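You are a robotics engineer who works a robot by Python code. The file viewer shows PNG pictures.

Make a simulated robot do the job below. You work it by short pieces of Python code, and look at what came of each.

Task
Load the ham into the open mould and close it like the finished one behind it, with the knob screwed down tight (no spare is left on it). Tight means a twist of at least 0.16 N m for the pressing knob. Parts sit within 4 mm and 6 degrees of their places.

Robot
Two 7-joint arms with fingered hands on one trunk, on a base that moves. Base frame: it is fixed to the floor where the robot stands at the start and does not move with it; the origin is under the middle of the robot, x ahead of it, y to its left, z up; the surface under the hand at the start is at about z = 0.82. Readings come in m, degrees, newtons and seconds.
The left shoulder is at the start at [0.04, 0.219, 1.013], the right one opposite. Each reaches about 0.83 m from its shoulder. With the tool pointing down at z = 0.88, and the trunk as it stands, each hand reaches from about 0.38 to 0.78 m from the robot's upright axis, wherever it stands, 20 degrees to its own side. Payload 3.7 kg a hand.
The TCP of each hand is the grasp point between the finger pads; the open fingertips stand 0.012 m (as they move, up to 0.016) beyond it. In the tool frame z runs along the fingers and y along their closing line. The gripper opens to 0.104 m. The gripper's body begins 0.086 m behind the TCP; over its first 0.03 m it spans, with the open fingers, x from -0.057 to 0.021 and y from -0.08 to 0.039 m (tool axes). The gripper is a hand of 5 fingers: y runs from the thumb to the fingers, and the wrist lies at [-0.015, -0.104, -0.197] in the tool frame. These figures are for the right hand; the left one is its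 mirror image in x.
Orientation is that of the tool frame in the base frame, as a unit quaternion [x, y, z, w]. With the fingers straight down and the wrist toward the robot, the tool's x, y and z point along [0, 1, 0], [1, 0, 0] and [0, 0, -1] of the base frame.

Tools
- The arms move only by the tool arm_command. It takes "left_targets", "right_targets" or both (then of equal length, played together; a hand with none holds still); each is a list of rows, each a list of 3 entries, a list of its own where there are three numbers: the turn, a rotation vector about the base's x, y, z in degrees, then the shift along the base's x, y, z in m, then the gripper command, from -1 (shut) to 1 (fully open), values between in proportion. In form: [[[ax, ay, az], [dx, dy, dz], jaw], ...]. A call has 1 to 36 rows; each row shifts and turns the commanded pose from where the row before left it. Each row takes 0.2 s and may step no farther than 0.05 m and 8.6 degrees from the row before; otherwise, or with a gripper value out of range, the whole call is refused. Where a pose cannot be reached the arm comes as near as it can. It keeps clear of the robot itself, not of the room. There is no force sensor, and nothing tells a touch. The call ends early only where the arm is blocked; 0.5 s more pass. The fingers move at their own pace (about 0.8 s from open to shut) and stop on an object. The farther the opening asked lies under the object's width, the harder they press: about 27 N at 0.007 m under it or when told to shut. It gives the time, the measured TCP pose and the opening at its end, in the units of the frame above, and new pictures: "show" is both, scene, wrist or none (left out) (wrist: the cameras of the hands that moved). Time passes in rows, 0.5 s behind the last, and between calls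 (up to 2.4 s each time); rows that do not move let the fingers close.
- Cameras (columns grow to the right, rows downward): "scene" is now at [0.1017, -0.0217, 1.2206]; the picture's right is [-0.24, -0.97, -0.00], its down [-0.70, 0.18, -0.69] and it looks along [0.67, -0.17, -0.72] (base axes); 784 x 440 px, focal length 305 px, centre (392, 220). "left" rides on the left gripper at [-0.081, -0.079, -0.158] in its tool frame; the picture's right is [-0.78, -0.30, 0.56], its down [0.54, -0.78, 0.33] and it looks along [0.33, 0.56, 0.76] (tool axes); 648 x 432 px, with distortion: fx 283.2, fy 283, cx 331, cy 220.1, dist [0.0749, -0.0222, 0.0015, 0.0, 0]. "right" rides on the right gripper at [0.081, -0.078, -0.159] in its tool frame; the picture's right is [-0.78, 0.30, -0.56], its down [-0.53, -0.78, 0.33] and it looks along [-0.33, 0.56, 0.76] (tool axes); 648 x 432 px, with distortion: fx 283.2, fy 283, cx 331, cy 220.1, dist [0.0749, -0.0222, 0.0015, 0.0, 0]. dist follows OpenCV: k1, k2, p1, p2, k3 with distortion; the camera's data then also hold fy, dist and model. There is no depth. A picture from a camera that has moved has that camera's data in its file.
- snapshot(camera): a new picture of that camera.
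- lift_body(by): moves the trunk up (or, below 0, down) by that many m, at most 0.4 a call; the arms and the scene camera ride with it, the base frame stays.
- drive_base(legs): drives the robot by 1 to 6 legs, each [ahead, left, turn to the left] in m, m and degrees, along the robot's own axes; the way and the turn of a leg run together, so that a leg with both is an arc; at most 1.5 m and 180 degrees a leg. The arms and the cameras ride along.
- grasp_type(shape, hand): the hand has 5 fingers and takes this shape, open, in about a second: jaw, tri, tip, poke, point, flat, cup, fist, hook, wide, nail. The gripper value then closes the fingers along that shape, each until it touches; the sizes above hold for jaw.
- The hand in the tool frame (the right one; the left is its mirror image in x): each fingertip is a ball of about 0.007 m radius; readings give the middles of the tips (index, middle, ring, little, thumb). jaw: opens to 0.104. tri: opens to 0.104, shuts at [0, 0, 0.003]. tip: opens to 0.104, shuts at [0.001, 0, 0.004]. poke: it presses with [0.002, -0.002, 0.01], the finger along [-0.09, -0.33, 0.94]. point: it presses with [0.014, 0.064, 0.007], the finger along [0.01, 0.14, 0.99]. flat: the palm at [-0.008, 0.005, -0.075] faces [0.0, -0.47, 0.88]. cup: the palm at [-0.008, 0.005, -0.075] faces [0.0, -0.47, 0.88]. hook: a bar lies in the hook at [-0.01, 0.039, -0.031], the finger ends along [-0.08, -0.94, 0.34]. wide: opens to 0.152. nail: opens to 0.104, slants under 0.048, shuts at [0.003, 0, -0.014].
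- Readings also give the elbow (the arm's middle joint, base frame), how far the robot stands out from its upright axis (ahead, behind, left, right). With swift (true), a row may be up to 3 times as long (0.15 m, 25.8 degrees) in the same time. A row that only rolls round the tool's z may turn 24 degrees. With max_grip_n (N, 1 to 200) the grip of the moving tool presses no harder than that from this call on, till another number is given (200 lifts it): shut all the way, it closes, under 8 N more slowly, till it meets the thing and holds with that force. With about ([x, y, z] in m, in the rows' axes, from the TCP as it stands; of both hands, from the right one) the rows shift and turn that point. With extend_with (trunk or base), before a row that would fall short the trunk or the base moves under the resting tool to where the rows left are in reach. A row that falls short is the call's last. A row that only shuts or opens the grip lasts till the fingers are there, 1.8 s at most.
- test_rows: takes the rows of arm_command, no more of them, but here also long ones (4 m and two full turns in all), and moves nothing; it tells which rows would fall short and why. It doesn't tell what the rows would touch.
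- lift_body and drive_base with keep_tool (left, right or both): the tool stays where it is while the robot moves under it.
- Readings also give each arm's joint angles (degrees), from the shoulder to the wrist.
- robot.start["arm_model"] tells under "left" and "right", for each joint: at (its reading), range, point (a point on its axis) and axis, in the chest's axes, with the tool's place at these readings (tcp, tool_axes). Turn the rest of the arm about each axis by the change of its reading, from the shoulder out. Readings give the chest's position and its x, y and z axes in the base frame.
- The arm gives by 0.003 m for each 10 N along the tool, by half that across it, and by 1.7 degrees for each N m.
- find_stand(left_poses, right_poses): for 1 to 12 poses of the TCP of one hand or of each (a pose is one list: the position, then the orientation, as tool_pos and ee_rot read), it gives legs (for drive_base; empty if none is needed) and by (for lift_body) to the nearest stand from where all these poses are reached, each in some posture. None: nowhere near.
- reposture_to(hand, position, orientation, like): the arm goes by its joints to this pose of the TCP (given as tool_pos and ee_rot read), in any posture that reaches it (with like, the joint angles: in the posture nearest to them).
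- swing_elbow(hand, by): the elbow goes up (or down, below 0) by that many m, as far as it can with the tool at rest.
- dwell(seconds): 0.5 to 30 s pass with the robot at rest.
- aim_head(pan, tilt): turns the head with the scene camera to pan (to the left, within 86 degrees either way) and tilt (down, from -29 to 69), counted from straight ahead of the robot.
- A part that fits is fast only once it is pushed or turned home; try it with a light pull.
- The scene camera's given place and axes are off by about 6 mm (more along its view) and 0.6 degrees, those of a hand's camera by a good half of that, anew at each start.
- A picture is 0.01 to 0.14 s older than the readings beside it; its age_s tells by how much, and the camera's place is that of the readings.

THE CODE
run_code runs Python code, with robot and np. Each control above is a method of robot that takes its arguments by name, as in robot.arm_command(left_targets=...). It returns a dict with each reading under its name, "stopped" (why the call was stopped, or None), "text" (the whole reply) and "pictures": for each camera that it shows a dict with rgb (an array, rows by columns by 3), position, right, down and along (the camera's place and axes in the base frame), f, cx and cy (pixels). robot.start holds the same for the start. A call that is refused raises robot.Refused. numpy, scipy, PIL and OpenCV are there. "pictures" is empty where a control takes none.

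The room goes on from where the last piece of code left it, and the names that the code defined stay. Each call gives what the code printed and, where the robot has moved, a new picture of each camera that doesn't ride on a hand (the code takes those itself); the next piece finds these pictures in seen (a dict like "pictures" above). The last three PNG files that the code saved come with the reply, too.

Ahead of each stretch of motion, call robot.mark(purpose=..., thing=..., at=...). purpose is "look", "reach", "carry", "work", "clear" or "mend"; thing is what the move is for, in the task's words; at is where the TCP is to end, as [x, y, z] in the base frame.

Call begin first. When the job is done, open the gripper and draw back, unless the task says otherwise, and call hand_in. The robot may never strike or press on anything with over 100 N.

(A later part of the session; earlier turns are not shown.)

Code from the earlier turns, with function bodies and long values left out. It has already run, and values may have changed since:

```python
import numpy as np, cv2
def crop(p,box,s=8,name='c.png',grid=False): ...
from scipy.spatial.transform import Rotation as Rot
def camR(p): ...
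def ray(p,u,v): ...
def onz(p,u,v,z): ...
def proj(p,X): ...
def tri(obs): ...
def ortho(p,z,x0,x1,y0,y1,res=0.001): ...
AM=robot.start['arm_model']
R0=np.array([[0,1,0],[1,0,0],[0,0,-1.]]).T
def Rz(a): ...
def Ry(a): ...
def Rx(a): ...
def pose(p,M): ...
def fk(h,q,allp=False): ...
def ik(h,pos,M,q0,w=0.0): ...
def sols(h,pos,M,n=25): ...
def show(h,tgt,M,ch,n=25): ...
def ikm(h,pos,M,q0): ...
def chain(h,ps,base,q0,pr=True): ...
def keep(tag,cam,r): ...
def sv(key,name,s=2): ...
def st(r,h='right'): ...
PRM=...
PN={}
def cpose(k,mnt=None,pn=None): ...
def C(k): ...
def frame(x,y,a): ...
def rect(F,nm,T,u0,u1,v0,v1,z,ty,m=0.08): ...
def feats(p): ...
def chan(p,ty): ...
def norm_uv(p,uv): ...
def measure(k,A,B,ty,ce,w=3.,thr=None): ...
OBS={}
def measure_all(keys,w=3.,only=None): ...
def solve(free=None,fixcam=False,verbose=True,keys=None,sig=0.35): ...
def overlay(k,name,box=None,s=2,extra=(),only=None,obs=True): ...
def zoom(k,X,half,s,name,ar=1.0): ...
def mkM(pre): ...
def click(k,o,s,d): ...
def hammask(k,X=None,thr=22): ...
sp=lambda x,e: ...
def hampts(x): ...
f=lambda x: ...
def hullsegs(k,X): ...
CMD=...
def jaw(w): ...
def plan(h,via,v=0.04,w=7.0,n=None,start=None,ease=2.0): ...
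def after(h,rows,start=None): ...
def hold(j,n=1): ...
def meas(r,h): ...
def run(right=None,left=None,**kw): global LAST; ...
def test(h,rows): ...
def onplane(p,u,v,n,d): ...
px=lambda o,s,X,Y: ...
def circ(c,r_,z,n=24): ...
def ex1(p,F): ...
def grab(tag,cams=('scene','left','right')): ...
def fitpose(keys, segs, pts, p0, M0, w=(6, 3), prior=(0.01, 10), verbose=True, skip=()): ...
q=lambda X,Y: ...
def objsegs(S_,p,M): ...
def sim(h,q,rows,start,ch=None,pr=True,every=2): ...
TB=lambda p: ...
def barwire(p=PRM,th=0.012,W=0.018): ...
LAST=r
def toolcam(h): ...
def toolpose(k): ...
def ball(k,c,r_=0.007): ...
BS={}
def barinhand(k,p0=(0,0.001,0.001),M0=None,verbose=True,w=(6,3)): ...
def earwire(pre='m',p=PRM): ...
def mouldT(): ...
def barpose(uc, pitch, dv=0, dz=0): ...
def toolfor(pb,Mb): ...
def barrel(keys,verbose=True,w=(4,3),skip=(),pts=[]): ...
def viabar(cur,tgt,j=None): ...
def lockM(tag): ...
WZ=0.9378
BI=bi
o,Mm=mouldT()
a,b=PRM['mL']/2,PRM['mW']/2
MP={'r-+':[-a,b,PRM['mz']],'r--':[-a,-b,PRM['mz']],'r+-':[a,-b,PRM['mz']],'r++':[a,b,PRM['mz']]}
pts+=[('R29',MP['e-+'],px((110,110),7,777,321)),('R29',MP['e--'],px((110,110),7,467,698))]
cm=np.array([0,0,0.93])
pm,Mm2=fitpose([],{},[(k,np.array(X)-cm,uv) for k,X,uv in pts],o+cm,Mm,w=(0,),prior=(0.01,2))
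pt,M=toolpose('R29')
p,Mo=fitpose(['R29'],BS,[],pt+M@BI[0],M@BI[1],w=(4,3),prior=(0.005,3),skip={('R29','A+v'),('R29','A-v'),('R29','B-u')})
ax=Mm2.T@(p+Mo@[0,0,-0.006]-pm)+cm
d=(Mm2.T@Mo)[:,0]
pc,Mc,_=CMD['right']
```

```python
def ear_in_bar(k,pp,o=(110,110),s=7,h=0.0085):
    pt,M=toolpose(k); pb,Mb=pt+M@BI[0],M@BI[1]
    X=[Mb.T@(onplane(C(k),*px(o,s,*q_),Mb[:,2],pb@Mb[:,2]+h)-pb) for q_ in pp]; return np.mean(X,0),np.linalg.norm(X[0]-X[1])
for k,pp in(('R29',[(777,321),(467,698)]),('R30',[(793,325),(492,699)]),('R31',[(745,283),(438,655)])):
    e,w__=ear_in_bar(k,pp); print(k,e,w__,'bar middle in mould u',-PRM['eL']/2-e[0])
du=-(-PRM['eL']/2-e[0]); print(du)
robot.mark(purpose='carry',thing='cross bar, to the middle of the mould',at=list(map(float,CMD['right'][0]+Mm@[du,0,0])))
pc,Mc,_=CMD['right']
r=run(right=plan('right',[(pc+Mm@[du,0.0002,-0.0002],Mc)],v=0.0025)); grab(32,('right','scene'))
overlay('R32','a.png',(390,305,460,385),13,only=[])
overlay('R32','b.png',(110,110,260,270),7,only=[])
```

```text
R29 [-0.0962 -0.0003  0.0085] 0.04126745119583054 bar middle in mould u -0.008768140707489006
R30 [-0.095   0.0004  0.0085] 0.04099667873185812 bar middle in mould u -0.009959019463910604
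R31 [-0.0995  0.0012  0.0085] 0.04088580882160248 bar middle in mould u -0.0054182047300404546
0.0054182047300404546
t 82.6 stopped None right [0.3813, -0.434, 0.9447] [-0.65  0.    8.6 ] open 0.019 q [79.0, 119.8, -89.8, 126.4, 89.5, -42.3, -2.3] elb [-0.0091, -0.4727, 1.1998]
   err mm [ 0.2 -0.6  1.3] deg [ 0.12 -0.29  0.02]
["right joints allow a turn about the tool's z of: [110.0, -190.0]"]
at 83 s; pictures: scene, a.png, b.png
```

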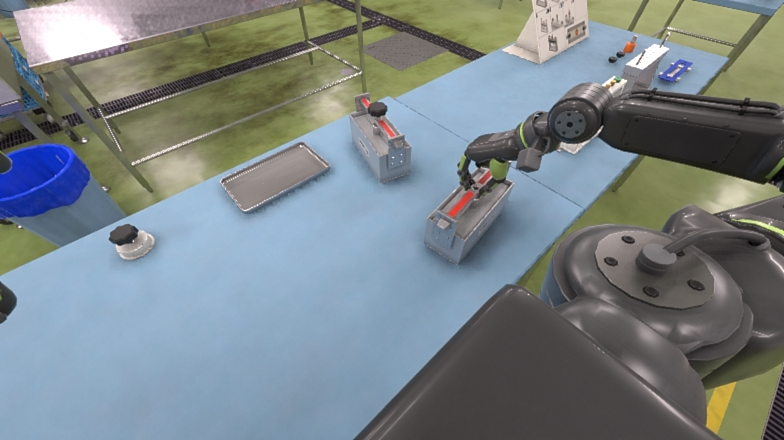

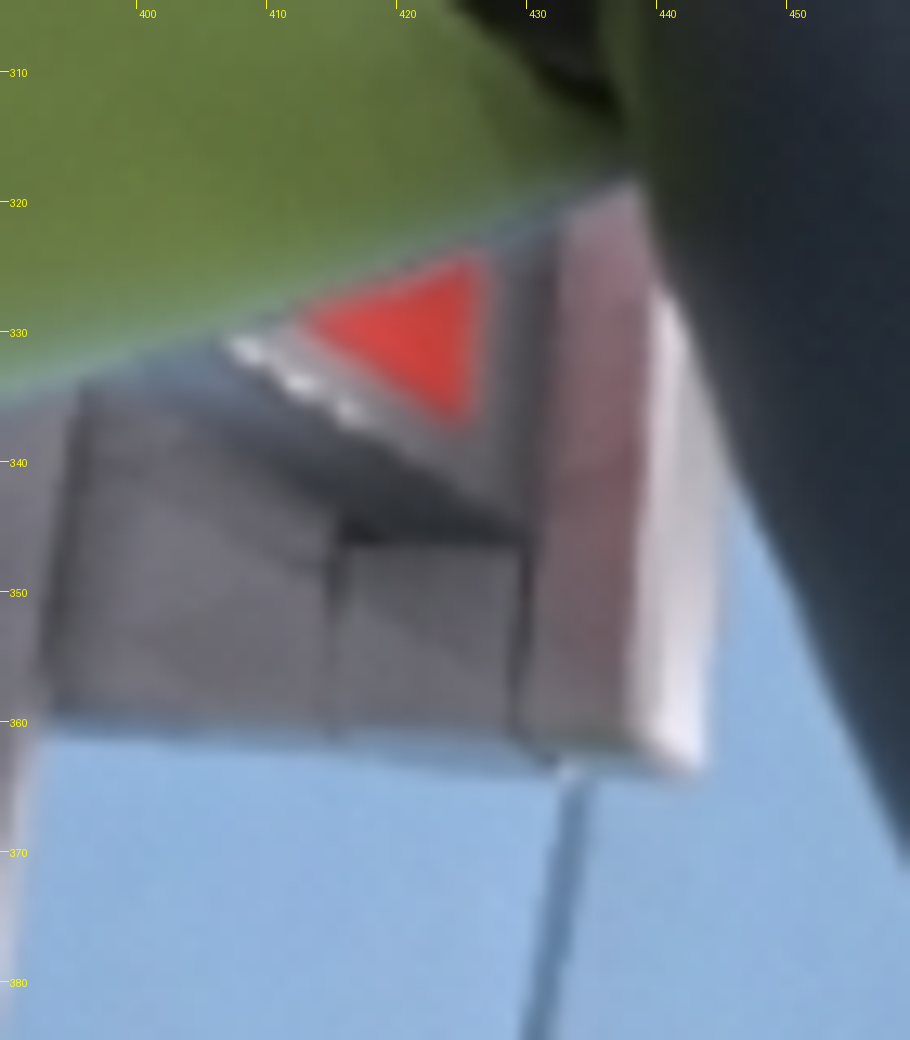

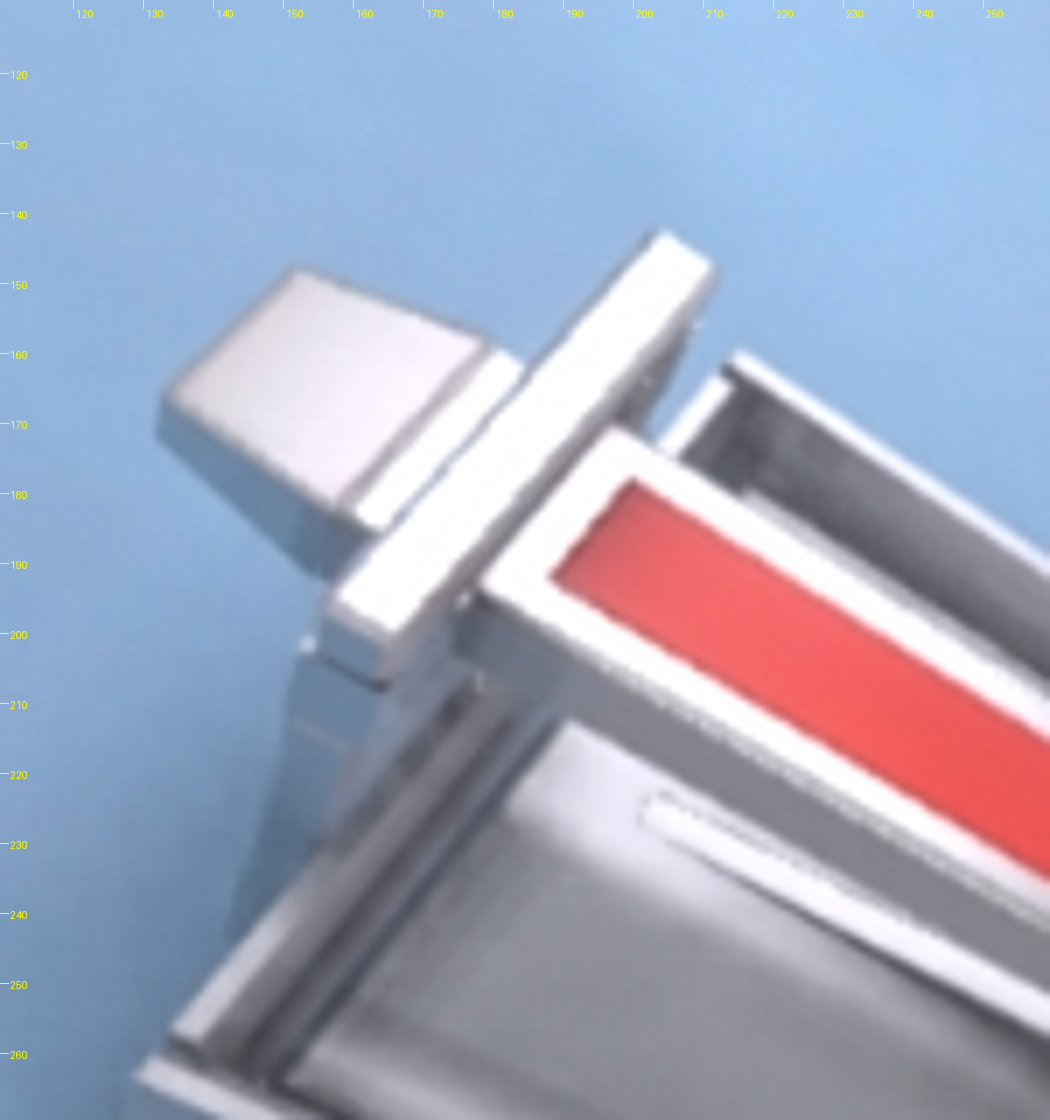

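```python
e,w__=ear_in_bar('R32',[(688,246),(358,620)]); print(e,w__,'bar middle in mould u',-PRM['eL']/2-e[0])
robot.mark(purpose='clear',thing='cross bar',at=[0.40,-0.45,1.05])
r=run(right=hold(jaw(0.045),1)); grab(33,('right','scene'))
overlay('R33','a.png',(80,80,500,400),3,only=[])
kn=[0.83,0.14,0.86]
zoom('R16',kn,38,12,'b.png',1.2); zoom('R22',kn,38,12,'c.png',1.2)
```

```text
[-0.1045  0.0008  0.0085] 0.04136461283060763 bar middle in mould u -0.00044026980217272416
t 84.1 stopped None right [0.3811, -0.4341, 0.943] [-0.65  0.16  8.6 ] open 0.0443 q [78.9, 119.7, -90.0, 126.4, 89.3, -42.2, -2.2] elb [-0.009, -0.4746, 1.1989]
   err mm [-0.  -0.7 -0.4] deg [ 0.11 -0.12  0.02]
["right joints allow a turn about the tool's z of: [110.0, -190.0]"]
R16 (444, 100, 535, 176) 12
R22 (410, -14, 502, 61) 12
at 84 s; pictures: scene, a.png, b.png, c.png
```

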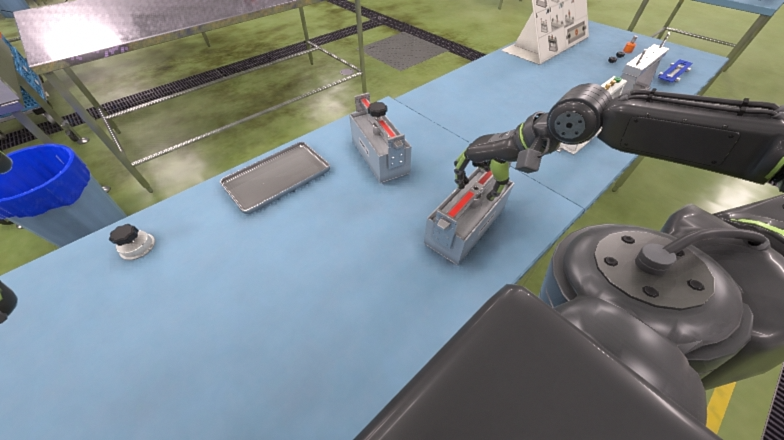

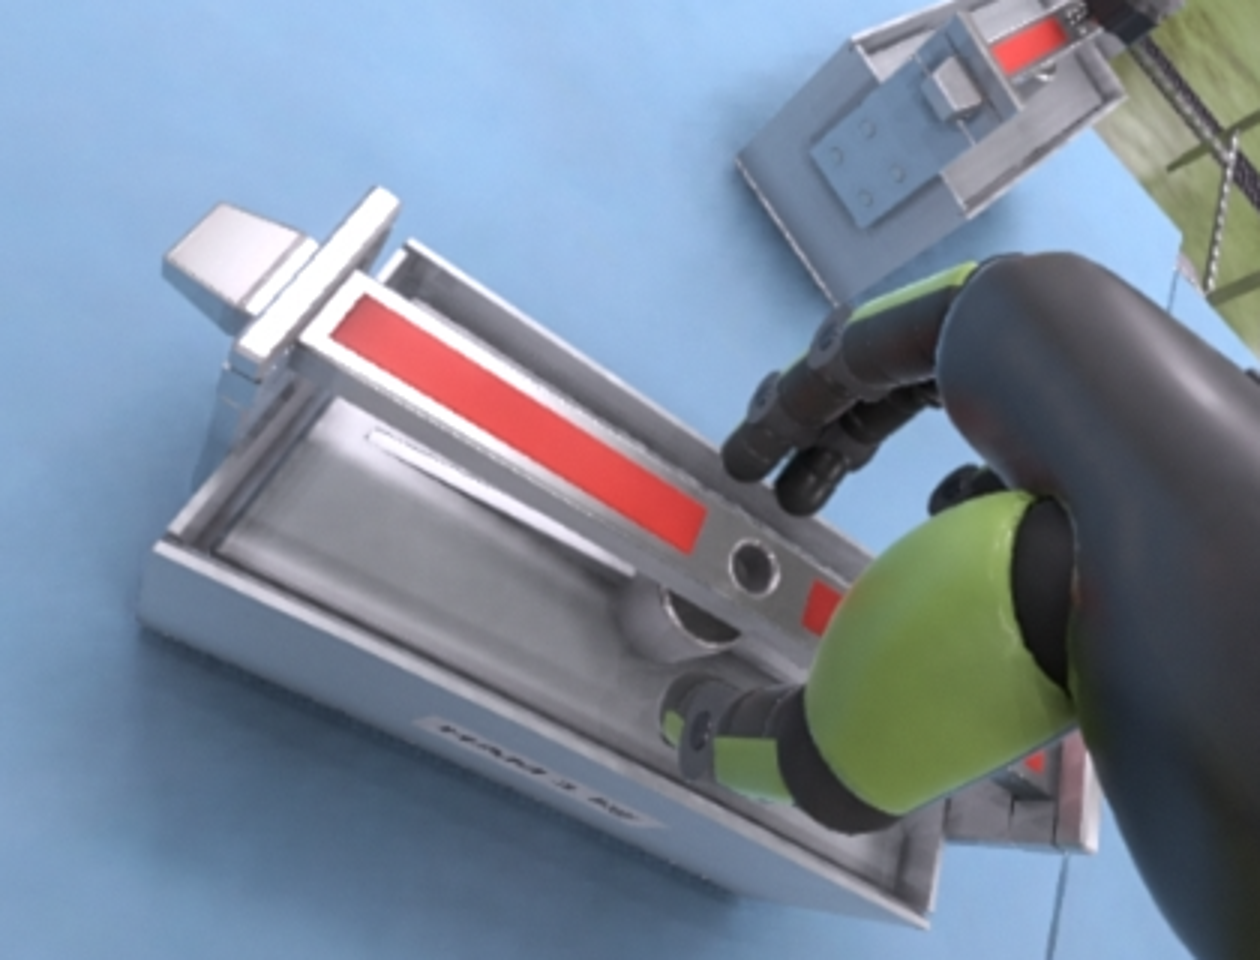

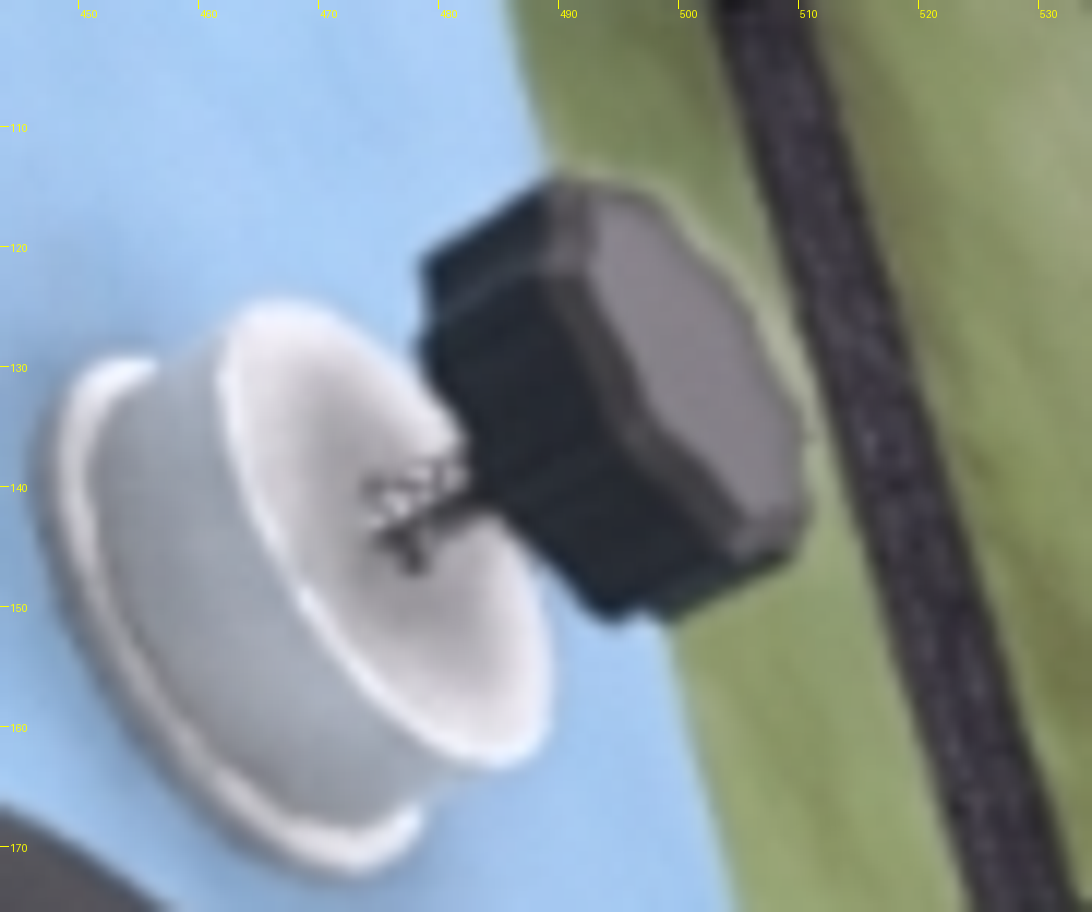

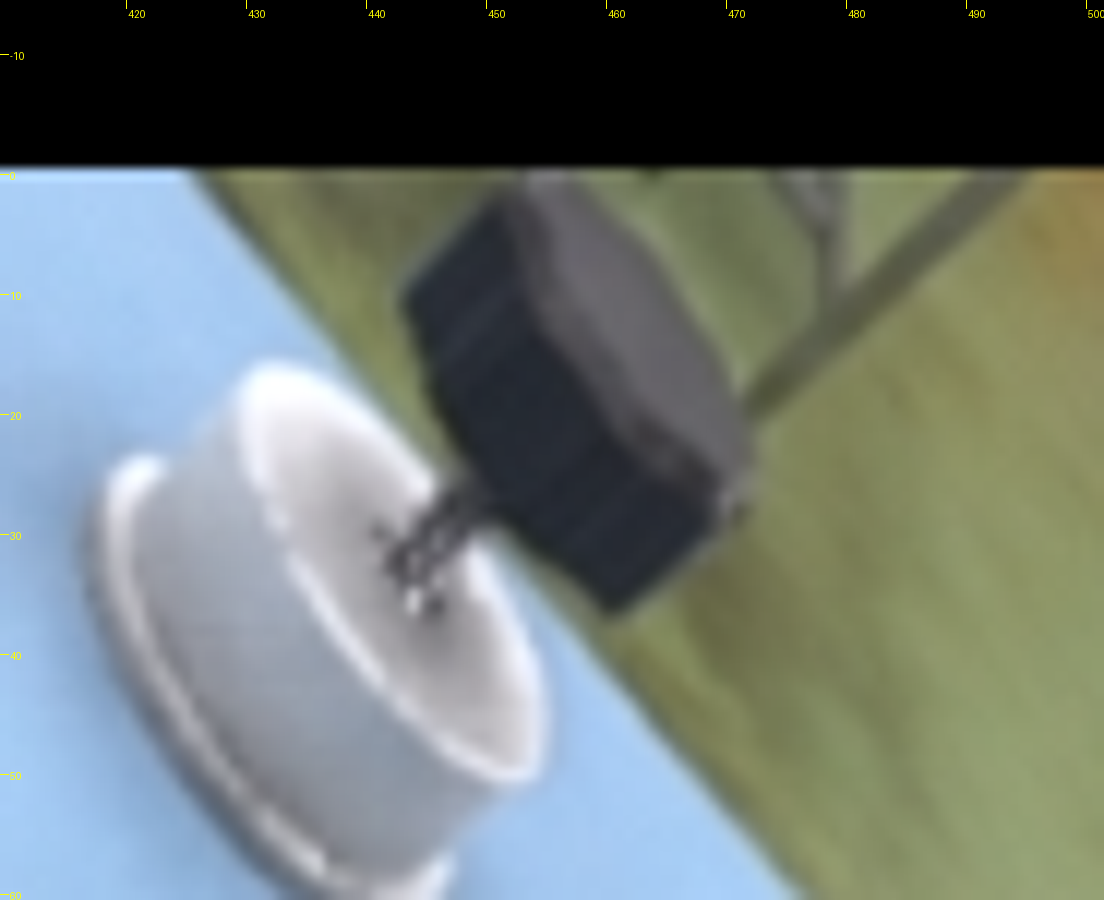

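```python
for k in('R16',):
    measure_all([k],4,only=['far2']); 
solve(free=[],fixcam=True,keys=['R16'],verbose=False)
KT,e=tri([(C('R16'),*px((444,100),12,692,345)),(C('R22'),*px((410,-14),12,625,325)),(C('S10'),*px((0,0),2,246,464)),(C('L2'),*px((0,0),2,686,334)),(C('S2'),*px((0,0),2,567,377))]); print('knob top',KT,e)
HT,e=tri([(C('R16'),*px((444,100),12,385,535)),(C('R22'),*px((410,-14),12,393,575))]); print('holder top',HT,e)
FT,e=tri([(C('R10'),*px((313,75),9,925,305)),(C('S0'),*px((465,45),9,497,160)),(C('S10'),*px((0,0),2,756,213)),(C('R26'),*px((60,60),3,1137,62))]); print('finished knob top',FT,e)
ex=circ(KT,0.022,KT[2]-0.002)+circ(KT,0.022,KT[2]-0.02)+circ(HT,0.03,HT[2])+circ(HT,0.004,HT[2])
overlay('R16','a.png',(444,100,535,176),12,ex,only=[])
zoom('S32',KT,22,20,'b.png',1.2); zoom('R2',KT,22,20,'c.png',1.2)
```

```text
knob top [0.8287 0.1428 0.8724] [array([-1.3,  2. ]), array([1.7, 2. ]), array([-1.4,  0.7]), array([-1. ,  0.1]), array([-0.1, -0.2])]
holder top [0.8305 0.1443 0.8394] [array([-0.1,  0.1]), array([ 0.1, -0.1])]
finished knob top [ 0.7039 -0.4507  0.9748] [array([0.3, 0.5]), array([ 0.7, -0.3]), array([-0.6,  0.4]), array([-0. , -0.5])]
S32 (94, 209, 147, 253) 20
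R2 (86, 22, 139, 66) 20
at 84 s; pictures: a.png, b.png, c.png
```

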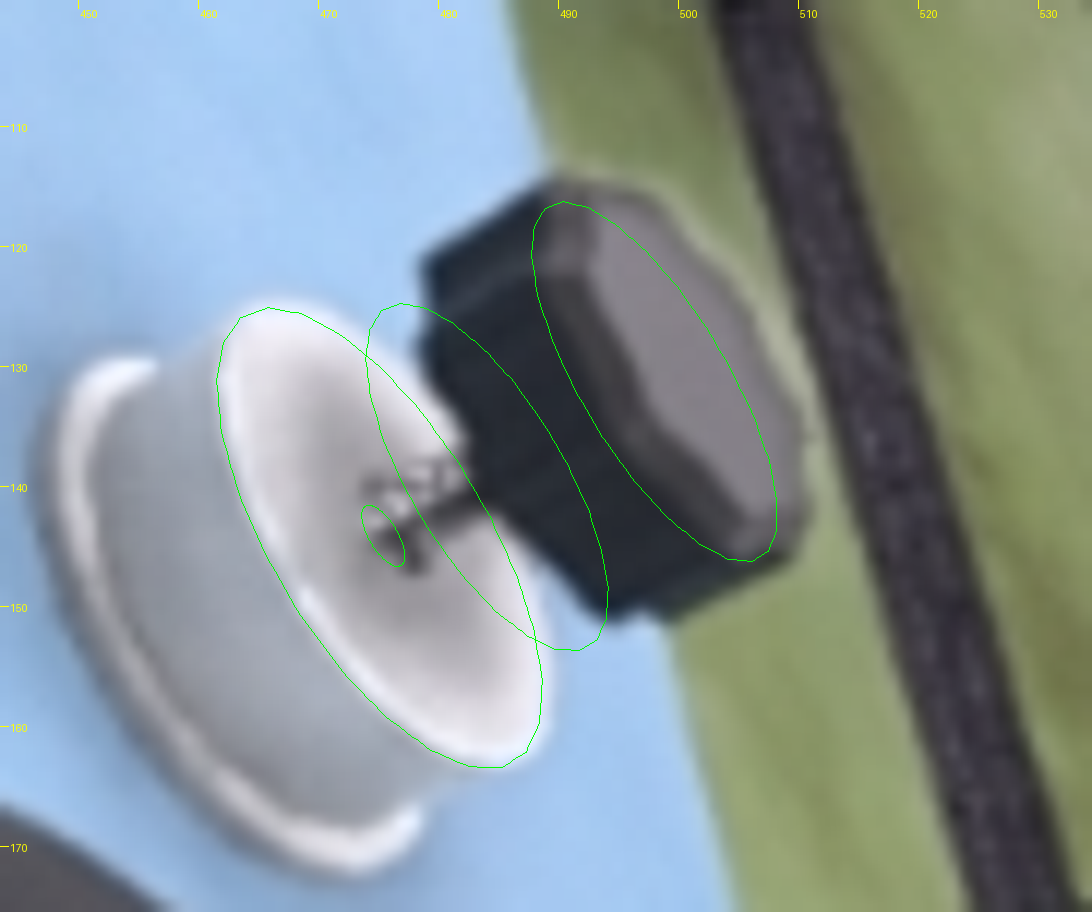

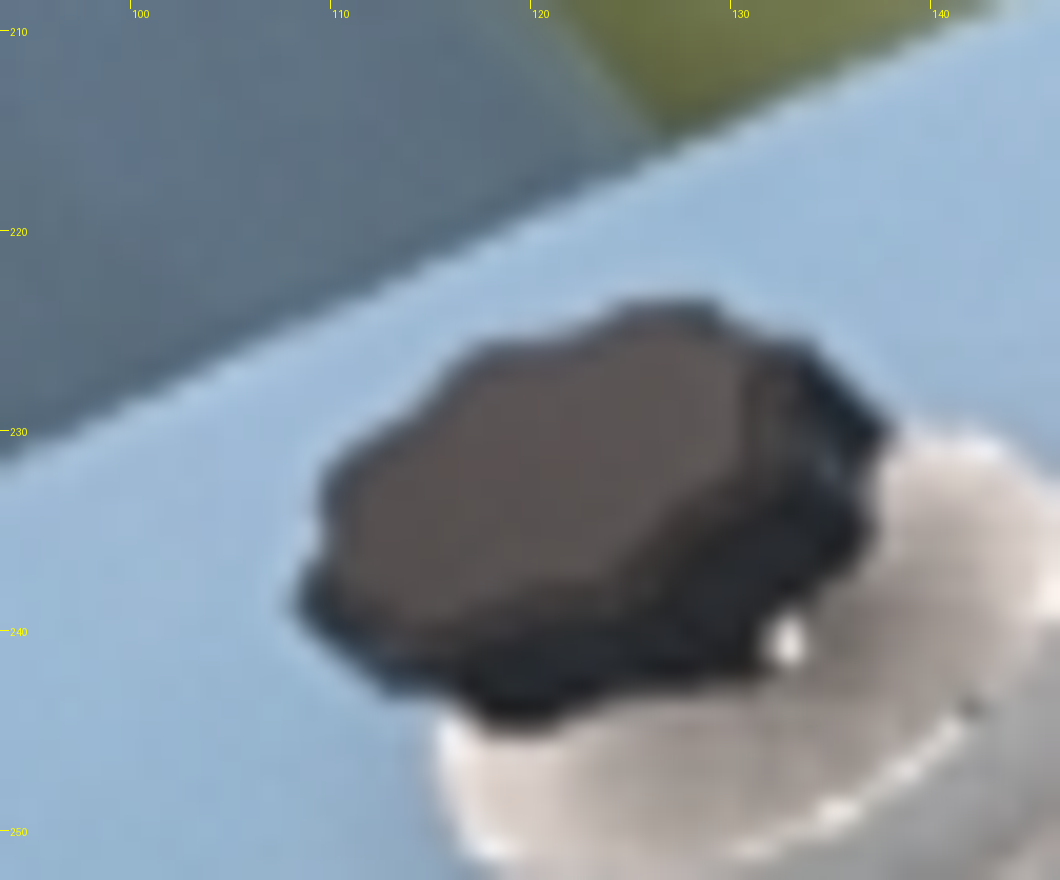

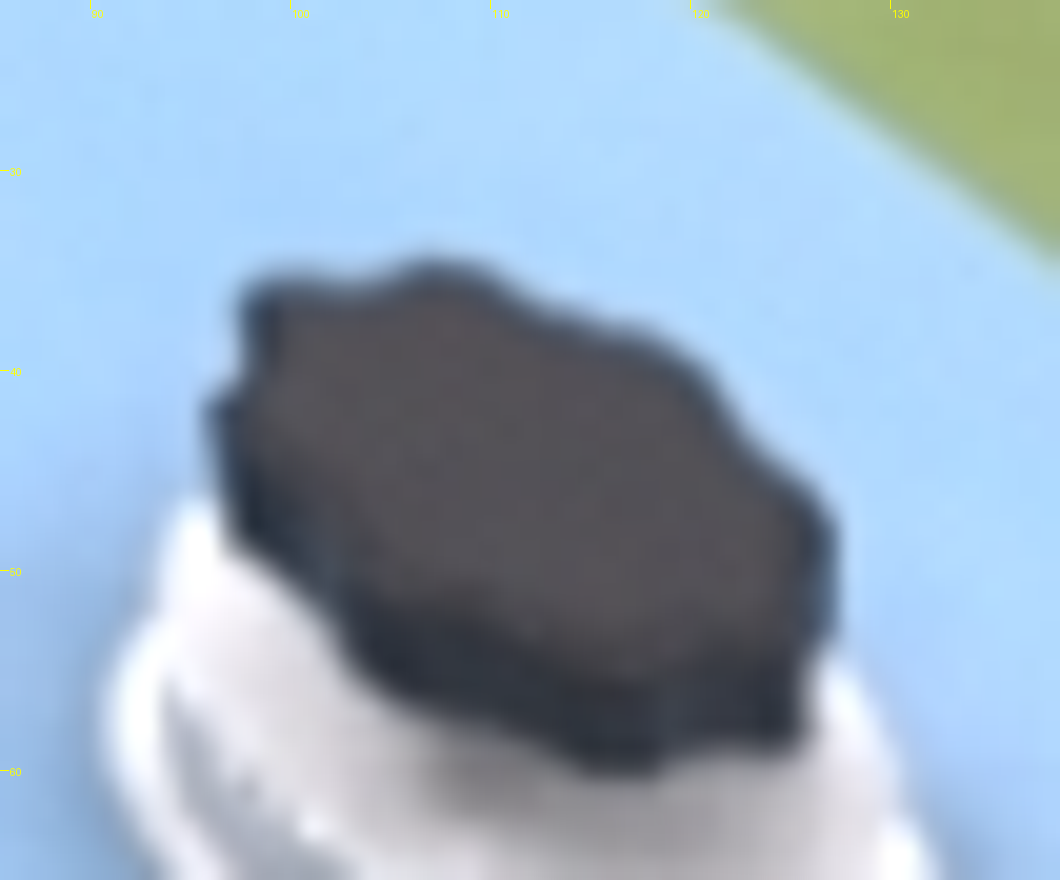

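```python
def jac(h,q):
    m=AM[h]; T=np.eye(4); ax=[];pt=[]
    for i in range(7):
        a=np.array(m['axis'][i]);a=a/np.linalg.norm(a);p=np.array(m['point'][i])
        ax.append(T[:3,:3]@a);pt.append(T[:3,:3]@p+T[:3,3])
        Rr=cv2.Rodrigues(a*np.radians(q[i]-m['at'][i]))[0]; D=np.eye(4);D[:3,:3]=Rr;D[:3,3]=p-Rr@p; T=T@D
    pos=T[:3,:3]@np.array(m['tcp'])+T[:3,3]; M=T[:3,:3]@np.array(m['tool_axes']).T
    ax=np.array(ax);pt=np.array(pt)
    return pos,M,np.r_[np.cross(ax,pos-pt).T,ax.T*0.2],pt
def dik(h,pos,M,q,it=12,mg=4):
    rng=np.array(AM[h]['range']); q=np.array(q,float)
    for _ in range(it):
        p,Mm_,J,pt=jac(h,q); e=np.r_[pos-p,cv2.Rodrigues(M@Mm_.T)[0].ravel()*0.2]
        if np.linalg.norm(e)<1e-4: break
        fr=np.ones(7,bool)
        for _2 in range(3):
            Jf=J*fr; dq=np.degrees(Jf.T@np.linalg.solve(Jf@Jf.T+1e-5*np.eye(6),e)); 
            bad=((q+dq>rng[:,1]-mg)&(dq>0)&(q>rng[:,1]-mg-1e-6))|((q+dq<rng[:,0]+mg)&(dq<0)&(q<rng[:,0]+mg+1e-6))
            if not bad.any(): break
            fr&=~bad
        q=np.clip(q+dq*min(1,15/max(np.abs(dq).max(),1e-9)),rng[:,0]+mg,rng[:,1]-mg)
    p,Mm_,J,pt=jac(h,q); e=np.r_[pos-p,cv2.Rodrigues(M@Mm_.T)[0].ravel()*0.2]
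    return q,np.linalg.norm(e),pt
def yawscan(rel,q0,y0=0,step=10):
    q,e,pt=dik('left',rel,Rz(y0)@R0,q0,it=60); out={y0:(q,pt)}
    if e>1e-3: return None
    for sg in(1,-1):
        qq=q;y=y0
        while abs(y-y0)<330:
            q2,e,pt=dik('left',rel,Rz(y+sg*step)@R0,qq)
            if e>1e-3 or np.abs(q2-qq).max()>30: break
            y+=sg*step;qq=q2;out[y]=(qq,pt)
    return out
qL=np.array(LAST['left_joint angles']); print(qL)
for lift in(0.1,0.16,0.21):
  for rx in(0.3,0.38,0.45):
    row=[]
    for ry in(-0.15,-0.05,0.05,0.15,0.25,0.35):
        o=yawscan(np.array([rx,ry,0.98-1.0132-lift]),qL)
        row.append('%5s'%ry+(': none' if o is None else ': %4d..%3d e%.2f'%(min(o),max(o),min(v[1][3][2] for v in o.values())+1.0132+lift)))
    print(lift,rx,' |'.join(row))
```

```text
[ 140.2   26.2  -76.7  115.8  109.3 -101.6   93. ]
0.1 0.3 -0.15: -190.. 10 e1.13 |-0.05: -260.. 70 e1.14 | 0.05: none | 0.15: none | 0.25: none | 0.35: none
0.1 0.38 -0.15: -170.. 30 e1.13 |-0.05: -240.. 90 e1.14 | 0.05: -240..110 e1.14 | 0.15: -240..110 e1.14 | 0.25: -220..  0 e1.13 | 0.35: -200..120 e1.11
0.1 0.45 -0.15: -140.. 30 e1.13 |-0.05: -180.. 90 e1.13 | 0.05: -220..120 e1.14 | 0.15: -210..120 e1.14 | 0.25: -200..120 e1.14 | 0.35: -180..140 e1.13
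0.16 0.3 -0.15: -190.. 10 e1.18 |-0.05:  -80.. 60 e1.31 | 0.05: none | 0.15: none | 0.25: none | 0.35: none
0.16 0.38 -0.15: -170.. 30 e1.17 |-0.05: -240.. 80 e1.18 | 0.05: -250..100 e1.20 | 0.15: none | 0.25: none | 0.35: -210..110 e1.17
0.16 0.45 -0.15: -140.. 30 e1.17 |-0.05: -190..100 e1.17 | 0.05: -220..110 e1.18 | 0.15: -220..110 e1.19 | 0.25: -210..120 e1.19 | 0.35: -190..130 e1.18
0.21 0.3 -0.15:  -80.. 10 e1.24 |-0.05: -330.. 50 e1.32 | 0.05: none | 0.15: none | 0.25: none | 0.35: none
0.21 0.38 -0.15: -170.. 30 e1.20 |-0.05:  -70.. 70 e1.27 | 0.05:  -70.. 60 e1.26 | 0.15: -250.. 70 e1.24 | 0.25: none | 0.35: -210..110 e1.22
0.21 0.45 -0.15: -140.. 30 e1.20 |-0.05: -200..100 e1.21 | 0.05: -230..110 e1.22 | 0.15: -220..110 e1.23 | 0.25: -210..100 e1.22 | 0.35: -190..130 e1.22
at 84 s; pictures: none, as the robot has not moved
```

```python
print(LAST['left_tool_pos'],LAST['left_ee_rot'],CMD['left'][0])
KY=-9
RK=Rz(KY)@R0
pK=np.array([0.8295,0.1435,0])
rows=plan('left',[([0.62,0.12,1.10],Rz(-5)@R0),(pK+[-0.02,0,0.96],RK),(pK+[0,0,0.915],RK),(pK+[0,0,0.868],RK)],v=0.042)
o=sim('left',LAST['left_joint angles'],rows,CMD['left'])
test('left',rows)
print(onz(C('S4'),576,154,0.82),onz(C('S4'),548,141,0.82),onz(C('S4'),625,111,0.82))
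```

```text
[0.381, 0.0708, 1.2575] [0.706, 0.709, 0.0, 0.0] [0.3825 0.0703 1.2576]
0 [0.39 0.07 1.25] [ 139   27  -78  116  108 -101   92] 0.0 elb [0.32 0.37 1.39] wr [0.29 0.09 1.45]
2 [0.45 0.09 1.21] [131  31 -83 117  98 -96  85] 0.0 elb [0.34 0.39 1.36] wr [0.35 0.1  1.41]
4 [0.52 0.1  1.17] [123  33 -89 113  87 -89  77] 0.0 elb [0.36 0.41 1.32] wr [0.42 0.12 1.37]
6 [0.59 0.11 1.12] [116  34 -94 106  79 -80  69] 0.0 elb [0.38 0.41 1.29] wr [0.48 0.14 1.32]
8 [0.66 0.13 1.08] [109  32 -97  93  75 -72  60] 0.0 elb [0.4  0.4  1.26] wr [0.55 0.15 1.27]
10 [0.73 0.14 1.03] [101  26 -98  74  75 -62  47] 0.0 elb [0.42 0.37 1.23] wr [0.63 0.17 1.23]
12 [0.79 0.14 0.98] [ 94  17 -97  51  78 -55  31] 0.0 elb [0.44 0.32 1.19] wr [0.69 0.17 1.18]
14 [0.83 0.14 0.91] [ 84   2 -93  20  84 -47  11] 0.0 elb [0.44 0.24 1.14] wr [0.73 0.17 1.11]
16 [0.83 0.14 0.87] [ 80  -3 -91   8  87 -43   3] 1.8 elb [0.44 0.21 1.12] wr [0.73 0.17 1.06]
17 rows: left hand would fall short: row 17 (row 17: the arm is stretched; short by 0.008 m and 0.0 degrees; another posture of the arm reaches the last pose; with extend_with the robot looks for a place from which the rows are in reach)
left fingertips at the last pose, as now bent (base frame): [[0.885, 0.129, 0.865], [0.888, 0.146, 0.864], [0.892, 0.163, 0.868], [0.891, 0.178, 0.887], [0.77, 0.154, 0.866]]
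[ 0.3396 -0.87    0.82  ] [ 0.4247 -0.866   0.82  ] [ 0.3402 -1.2     0.82  ]
at 84 s; pictures: scene
```

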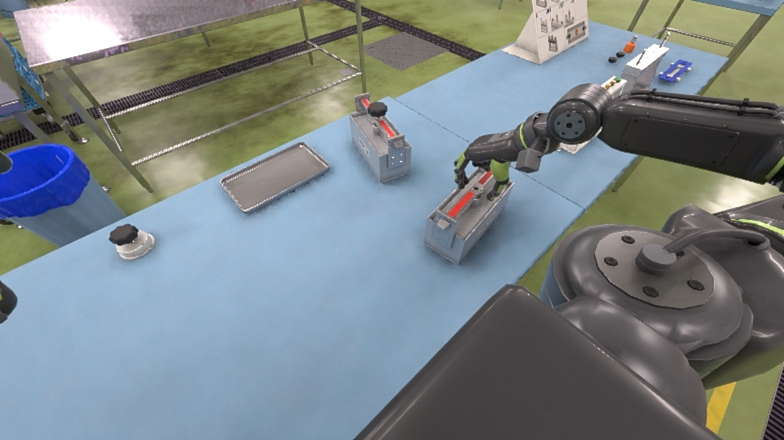

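```python
pc,Mc,_=CMD['right']
r=run(right=plan('right',[(pc+[0,0,0.05],Mc),(pc+[0.01,0,0.125],Rz(8)@R0)],v=0.035)); grab(34,('right','scene'))
robot.mark(purpose='look',thing='knob',at=[0.3825,0.0703,1.2576])
r=robot.aim_head(pan=0,tilt=58); LAST=r; grab(35,('scene',))
sv('R34','a.png'); sv('S35','b.png'); overlay('S34','c.png',(410,130,530,270),7,only=[])
for v in (439,400,360): print(v,onz(C('S35'),392,v,0.82))
```

```text
t 85.7 stopped None right [0.3907, -0.4339, 1.0686] [ 0.08 -0.08  8.11] open 0.0443 q [83.0, 116.9, -66.3, 122.6, 102.3, -65.9, -0.2] elb [0.0023, -0.4788, 1.197]
   err mm [-0.4 -0.5  0.2] deg [ 0.09 -0.08  0.11]
["right joints allow a turn about the tool's z of: [80.0, -100.0]"]
439 [0.1378 0.0339 0.82  ]
400 [0.1868 0.0338 0.82  ]
360 [0.2433 0.0338 0.82  ]
at 87 s; pictures: scene, a.png, b.png, c.png
```

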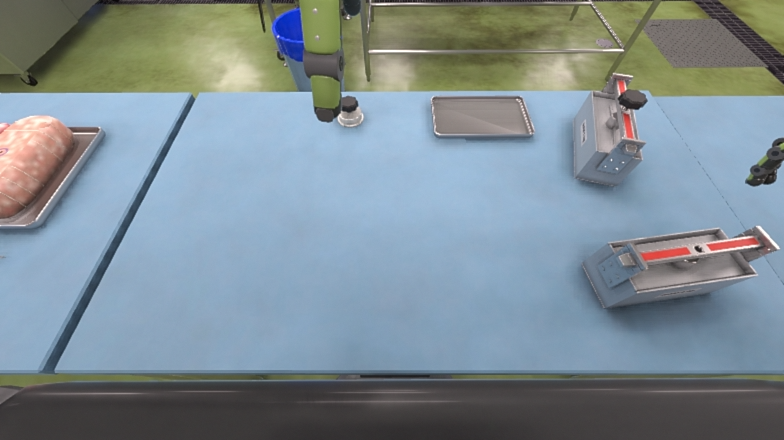

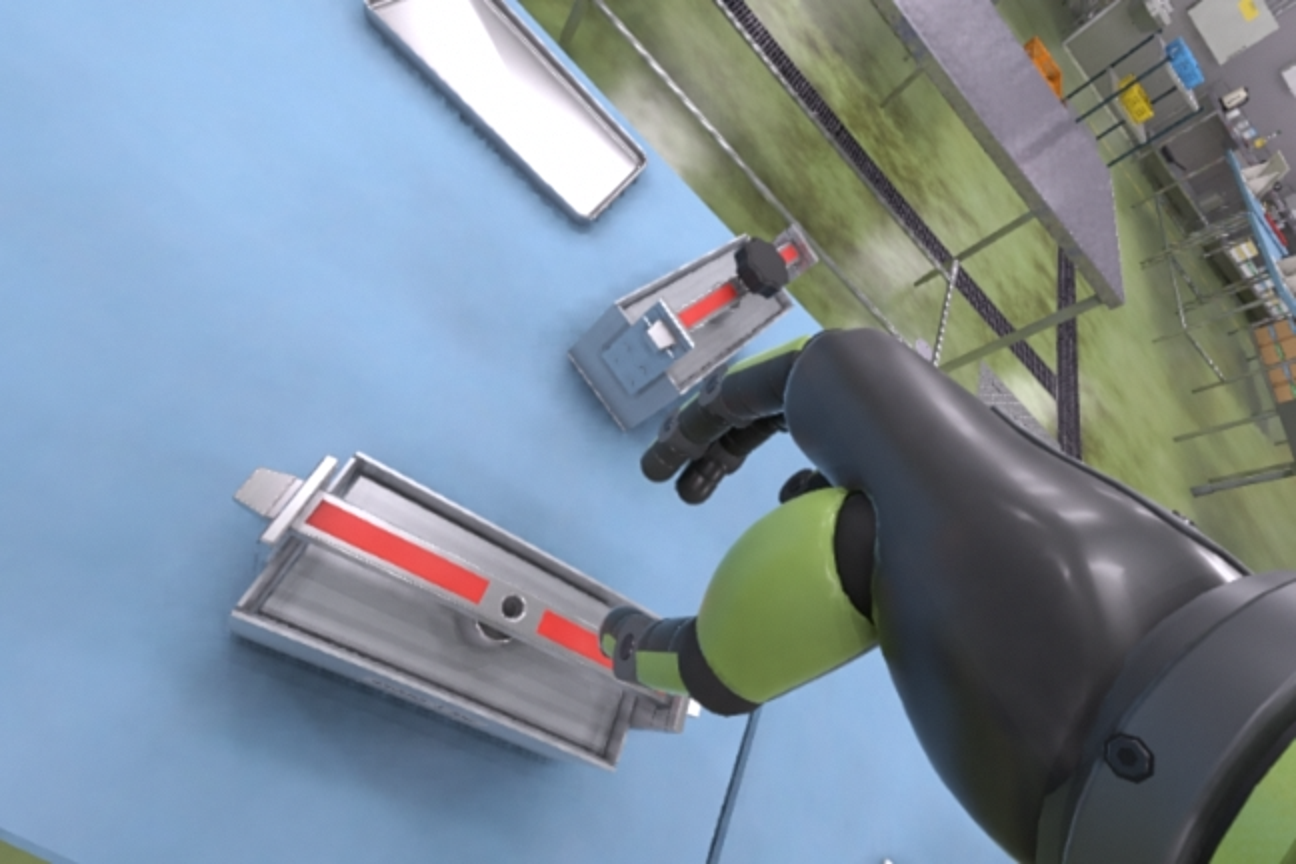

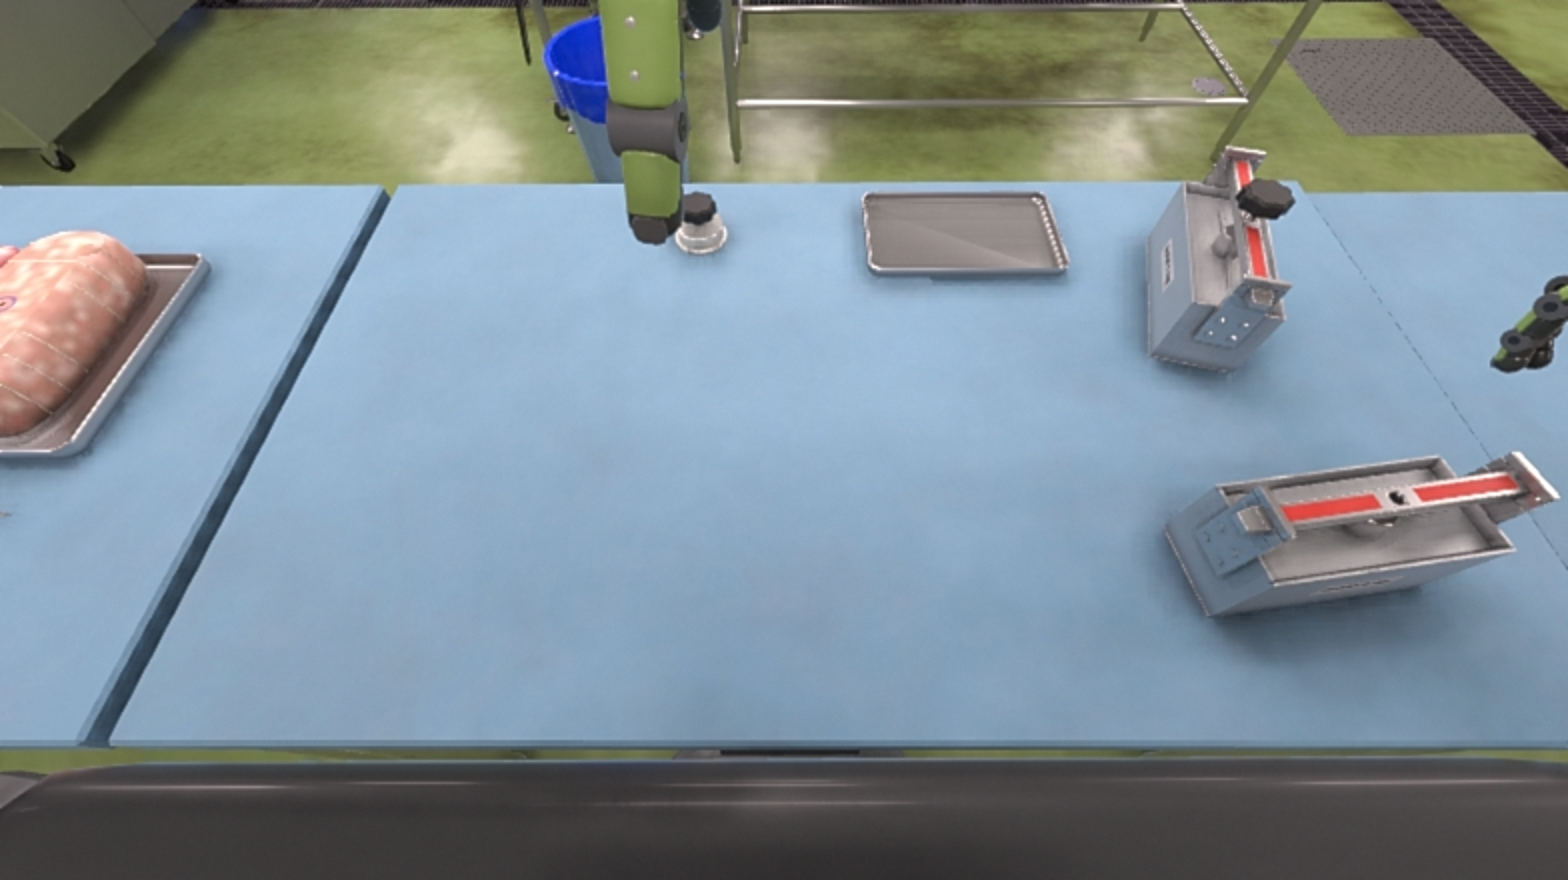

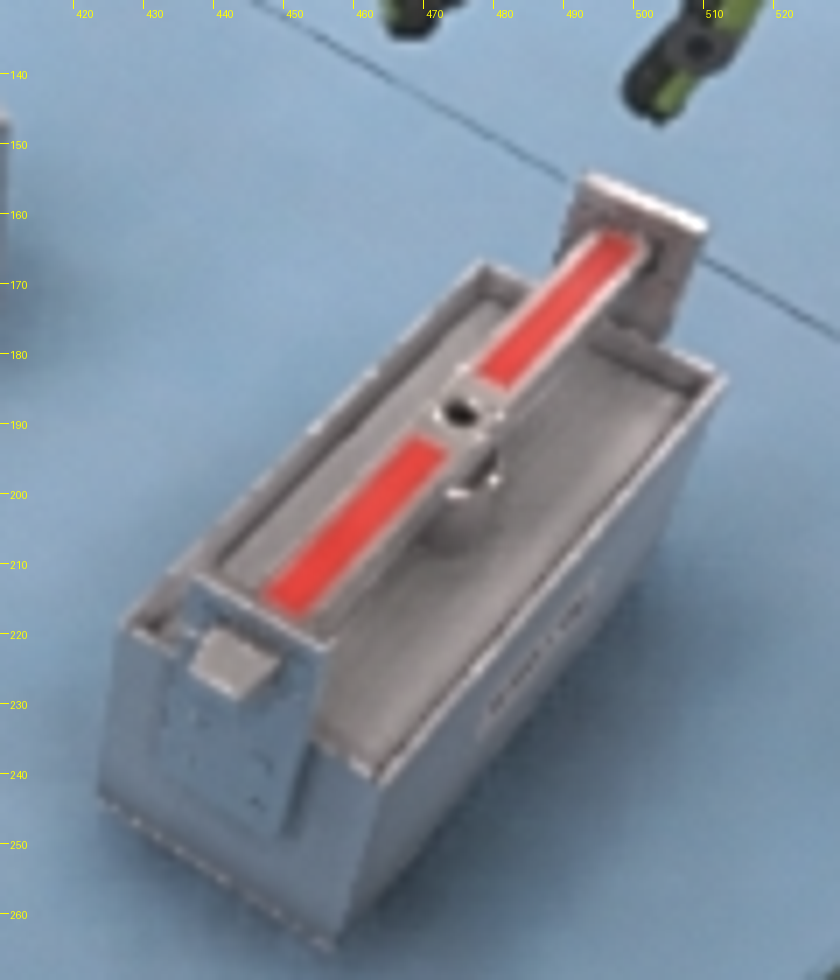

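```python
for tilt in(3,4,5,6):
    RK=Rz(KY)@Ry(-tilt)@R0
    rows=plan('left',[([0.62,0.12,1.10],Rz(-5)@R0),(pK+[-0.02,0,0.96],RK),(pK+[0,0,0.915],RK),(pK+[0,0,0.867],RK)],v=0.042)
    o=sim('left',LAST['left_joint angles'],rows,CMD['left'],pr=False); print(tilt,np.round(o[-1][0]),robot.test_rows(left_targets=rows)['text'].split('\n')[0])
```

```text
3 [ 80.   5. -95.  24.  80. -39.  16.] every row is in reach
4 [ 80.   6. -96.  27.  78. -38.  20.] every row is in reach
5 [ 80.   8. -97.  30.  77. -37.  23.] every row is in reach
6 [ 80.   9. -98.  33.  75. -36.  26.] every row is in reach
at 87 s; pictures: scene
```

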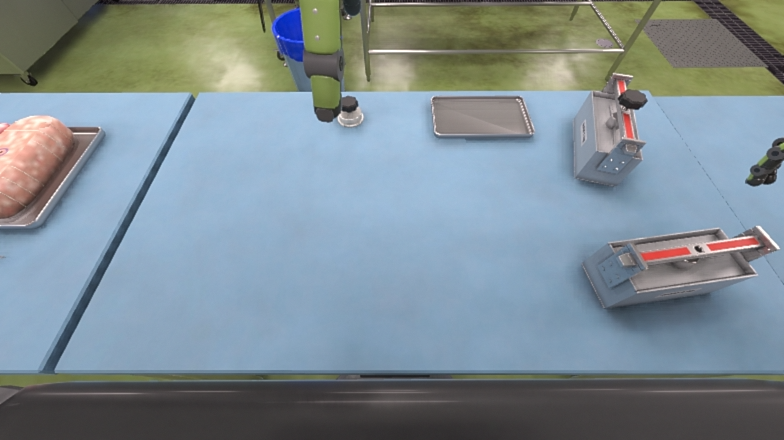

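```python
robot.mark(purpose='reach',thing='knob',at=[0.8295,0.1435,0.868])
r=robot.grasp_type(shape='tri',hand='left'); LAST=r; print(r['left_fingertips'])
RK=Rz(KY)@Ry(-3)@R0
rows=plan('left',[([0.62,0.12,1.10],Rz(-5)@R0,0.7),(pK+[-0.02,0,0.96],RK,jaw(0.075)),(pK+[0,0,0.912],RK)],v=0.042)
r=run(left=rows); print(r['left_fingertips']); grab(36,('left','scene'))
sv('L36','a.png')
ex=circ(KT,0.023,KT[2]-0.002)+circ(HT,0.03,HT[2])
u,v=proj(C('L36'),KT)[0]; b=(int(u-60),int(v-55),int(u+70),int(v+65)); print(b)
overlay('L36','b.png',b,9,ex,only=[])
```

```text
[[-0.0076, 0.0584, 0.0031], [0.0094, 0.0587, 0.0039], [0.0245, -0.0078, -0.0499], [0.0356, -0.0103, -0.0549], [-0.0006, -0.0588, 0.0025]]
t 91.8 stopped None left [0.8294, 0.1425, 0.9112] [-0.24 -3.   -9.17] open 0.0748 q [85.2, 8.9, -95.6, 33.6, 78.3, -44.4, 22.4] elb [0.443, 0.28, 1.1413]
   err mm [-0.1 -1.  -0.8] deg [-0.   -0.01 -0.17]
["left joints allow a turn about the tool's z of: [10.0, -30.0]"]
[[-0.0072, 0.0451, 0.0039], [0.0092, 0.045, 0.0033], [0.0247, -0.0071, -0.0547], [0.0361, -0.008, -0.0619], [0.0004, -0.0454, 0.003]]
(301, 231, 431, 351)
at 92 s; pictures: scene, a.png, b.png
```

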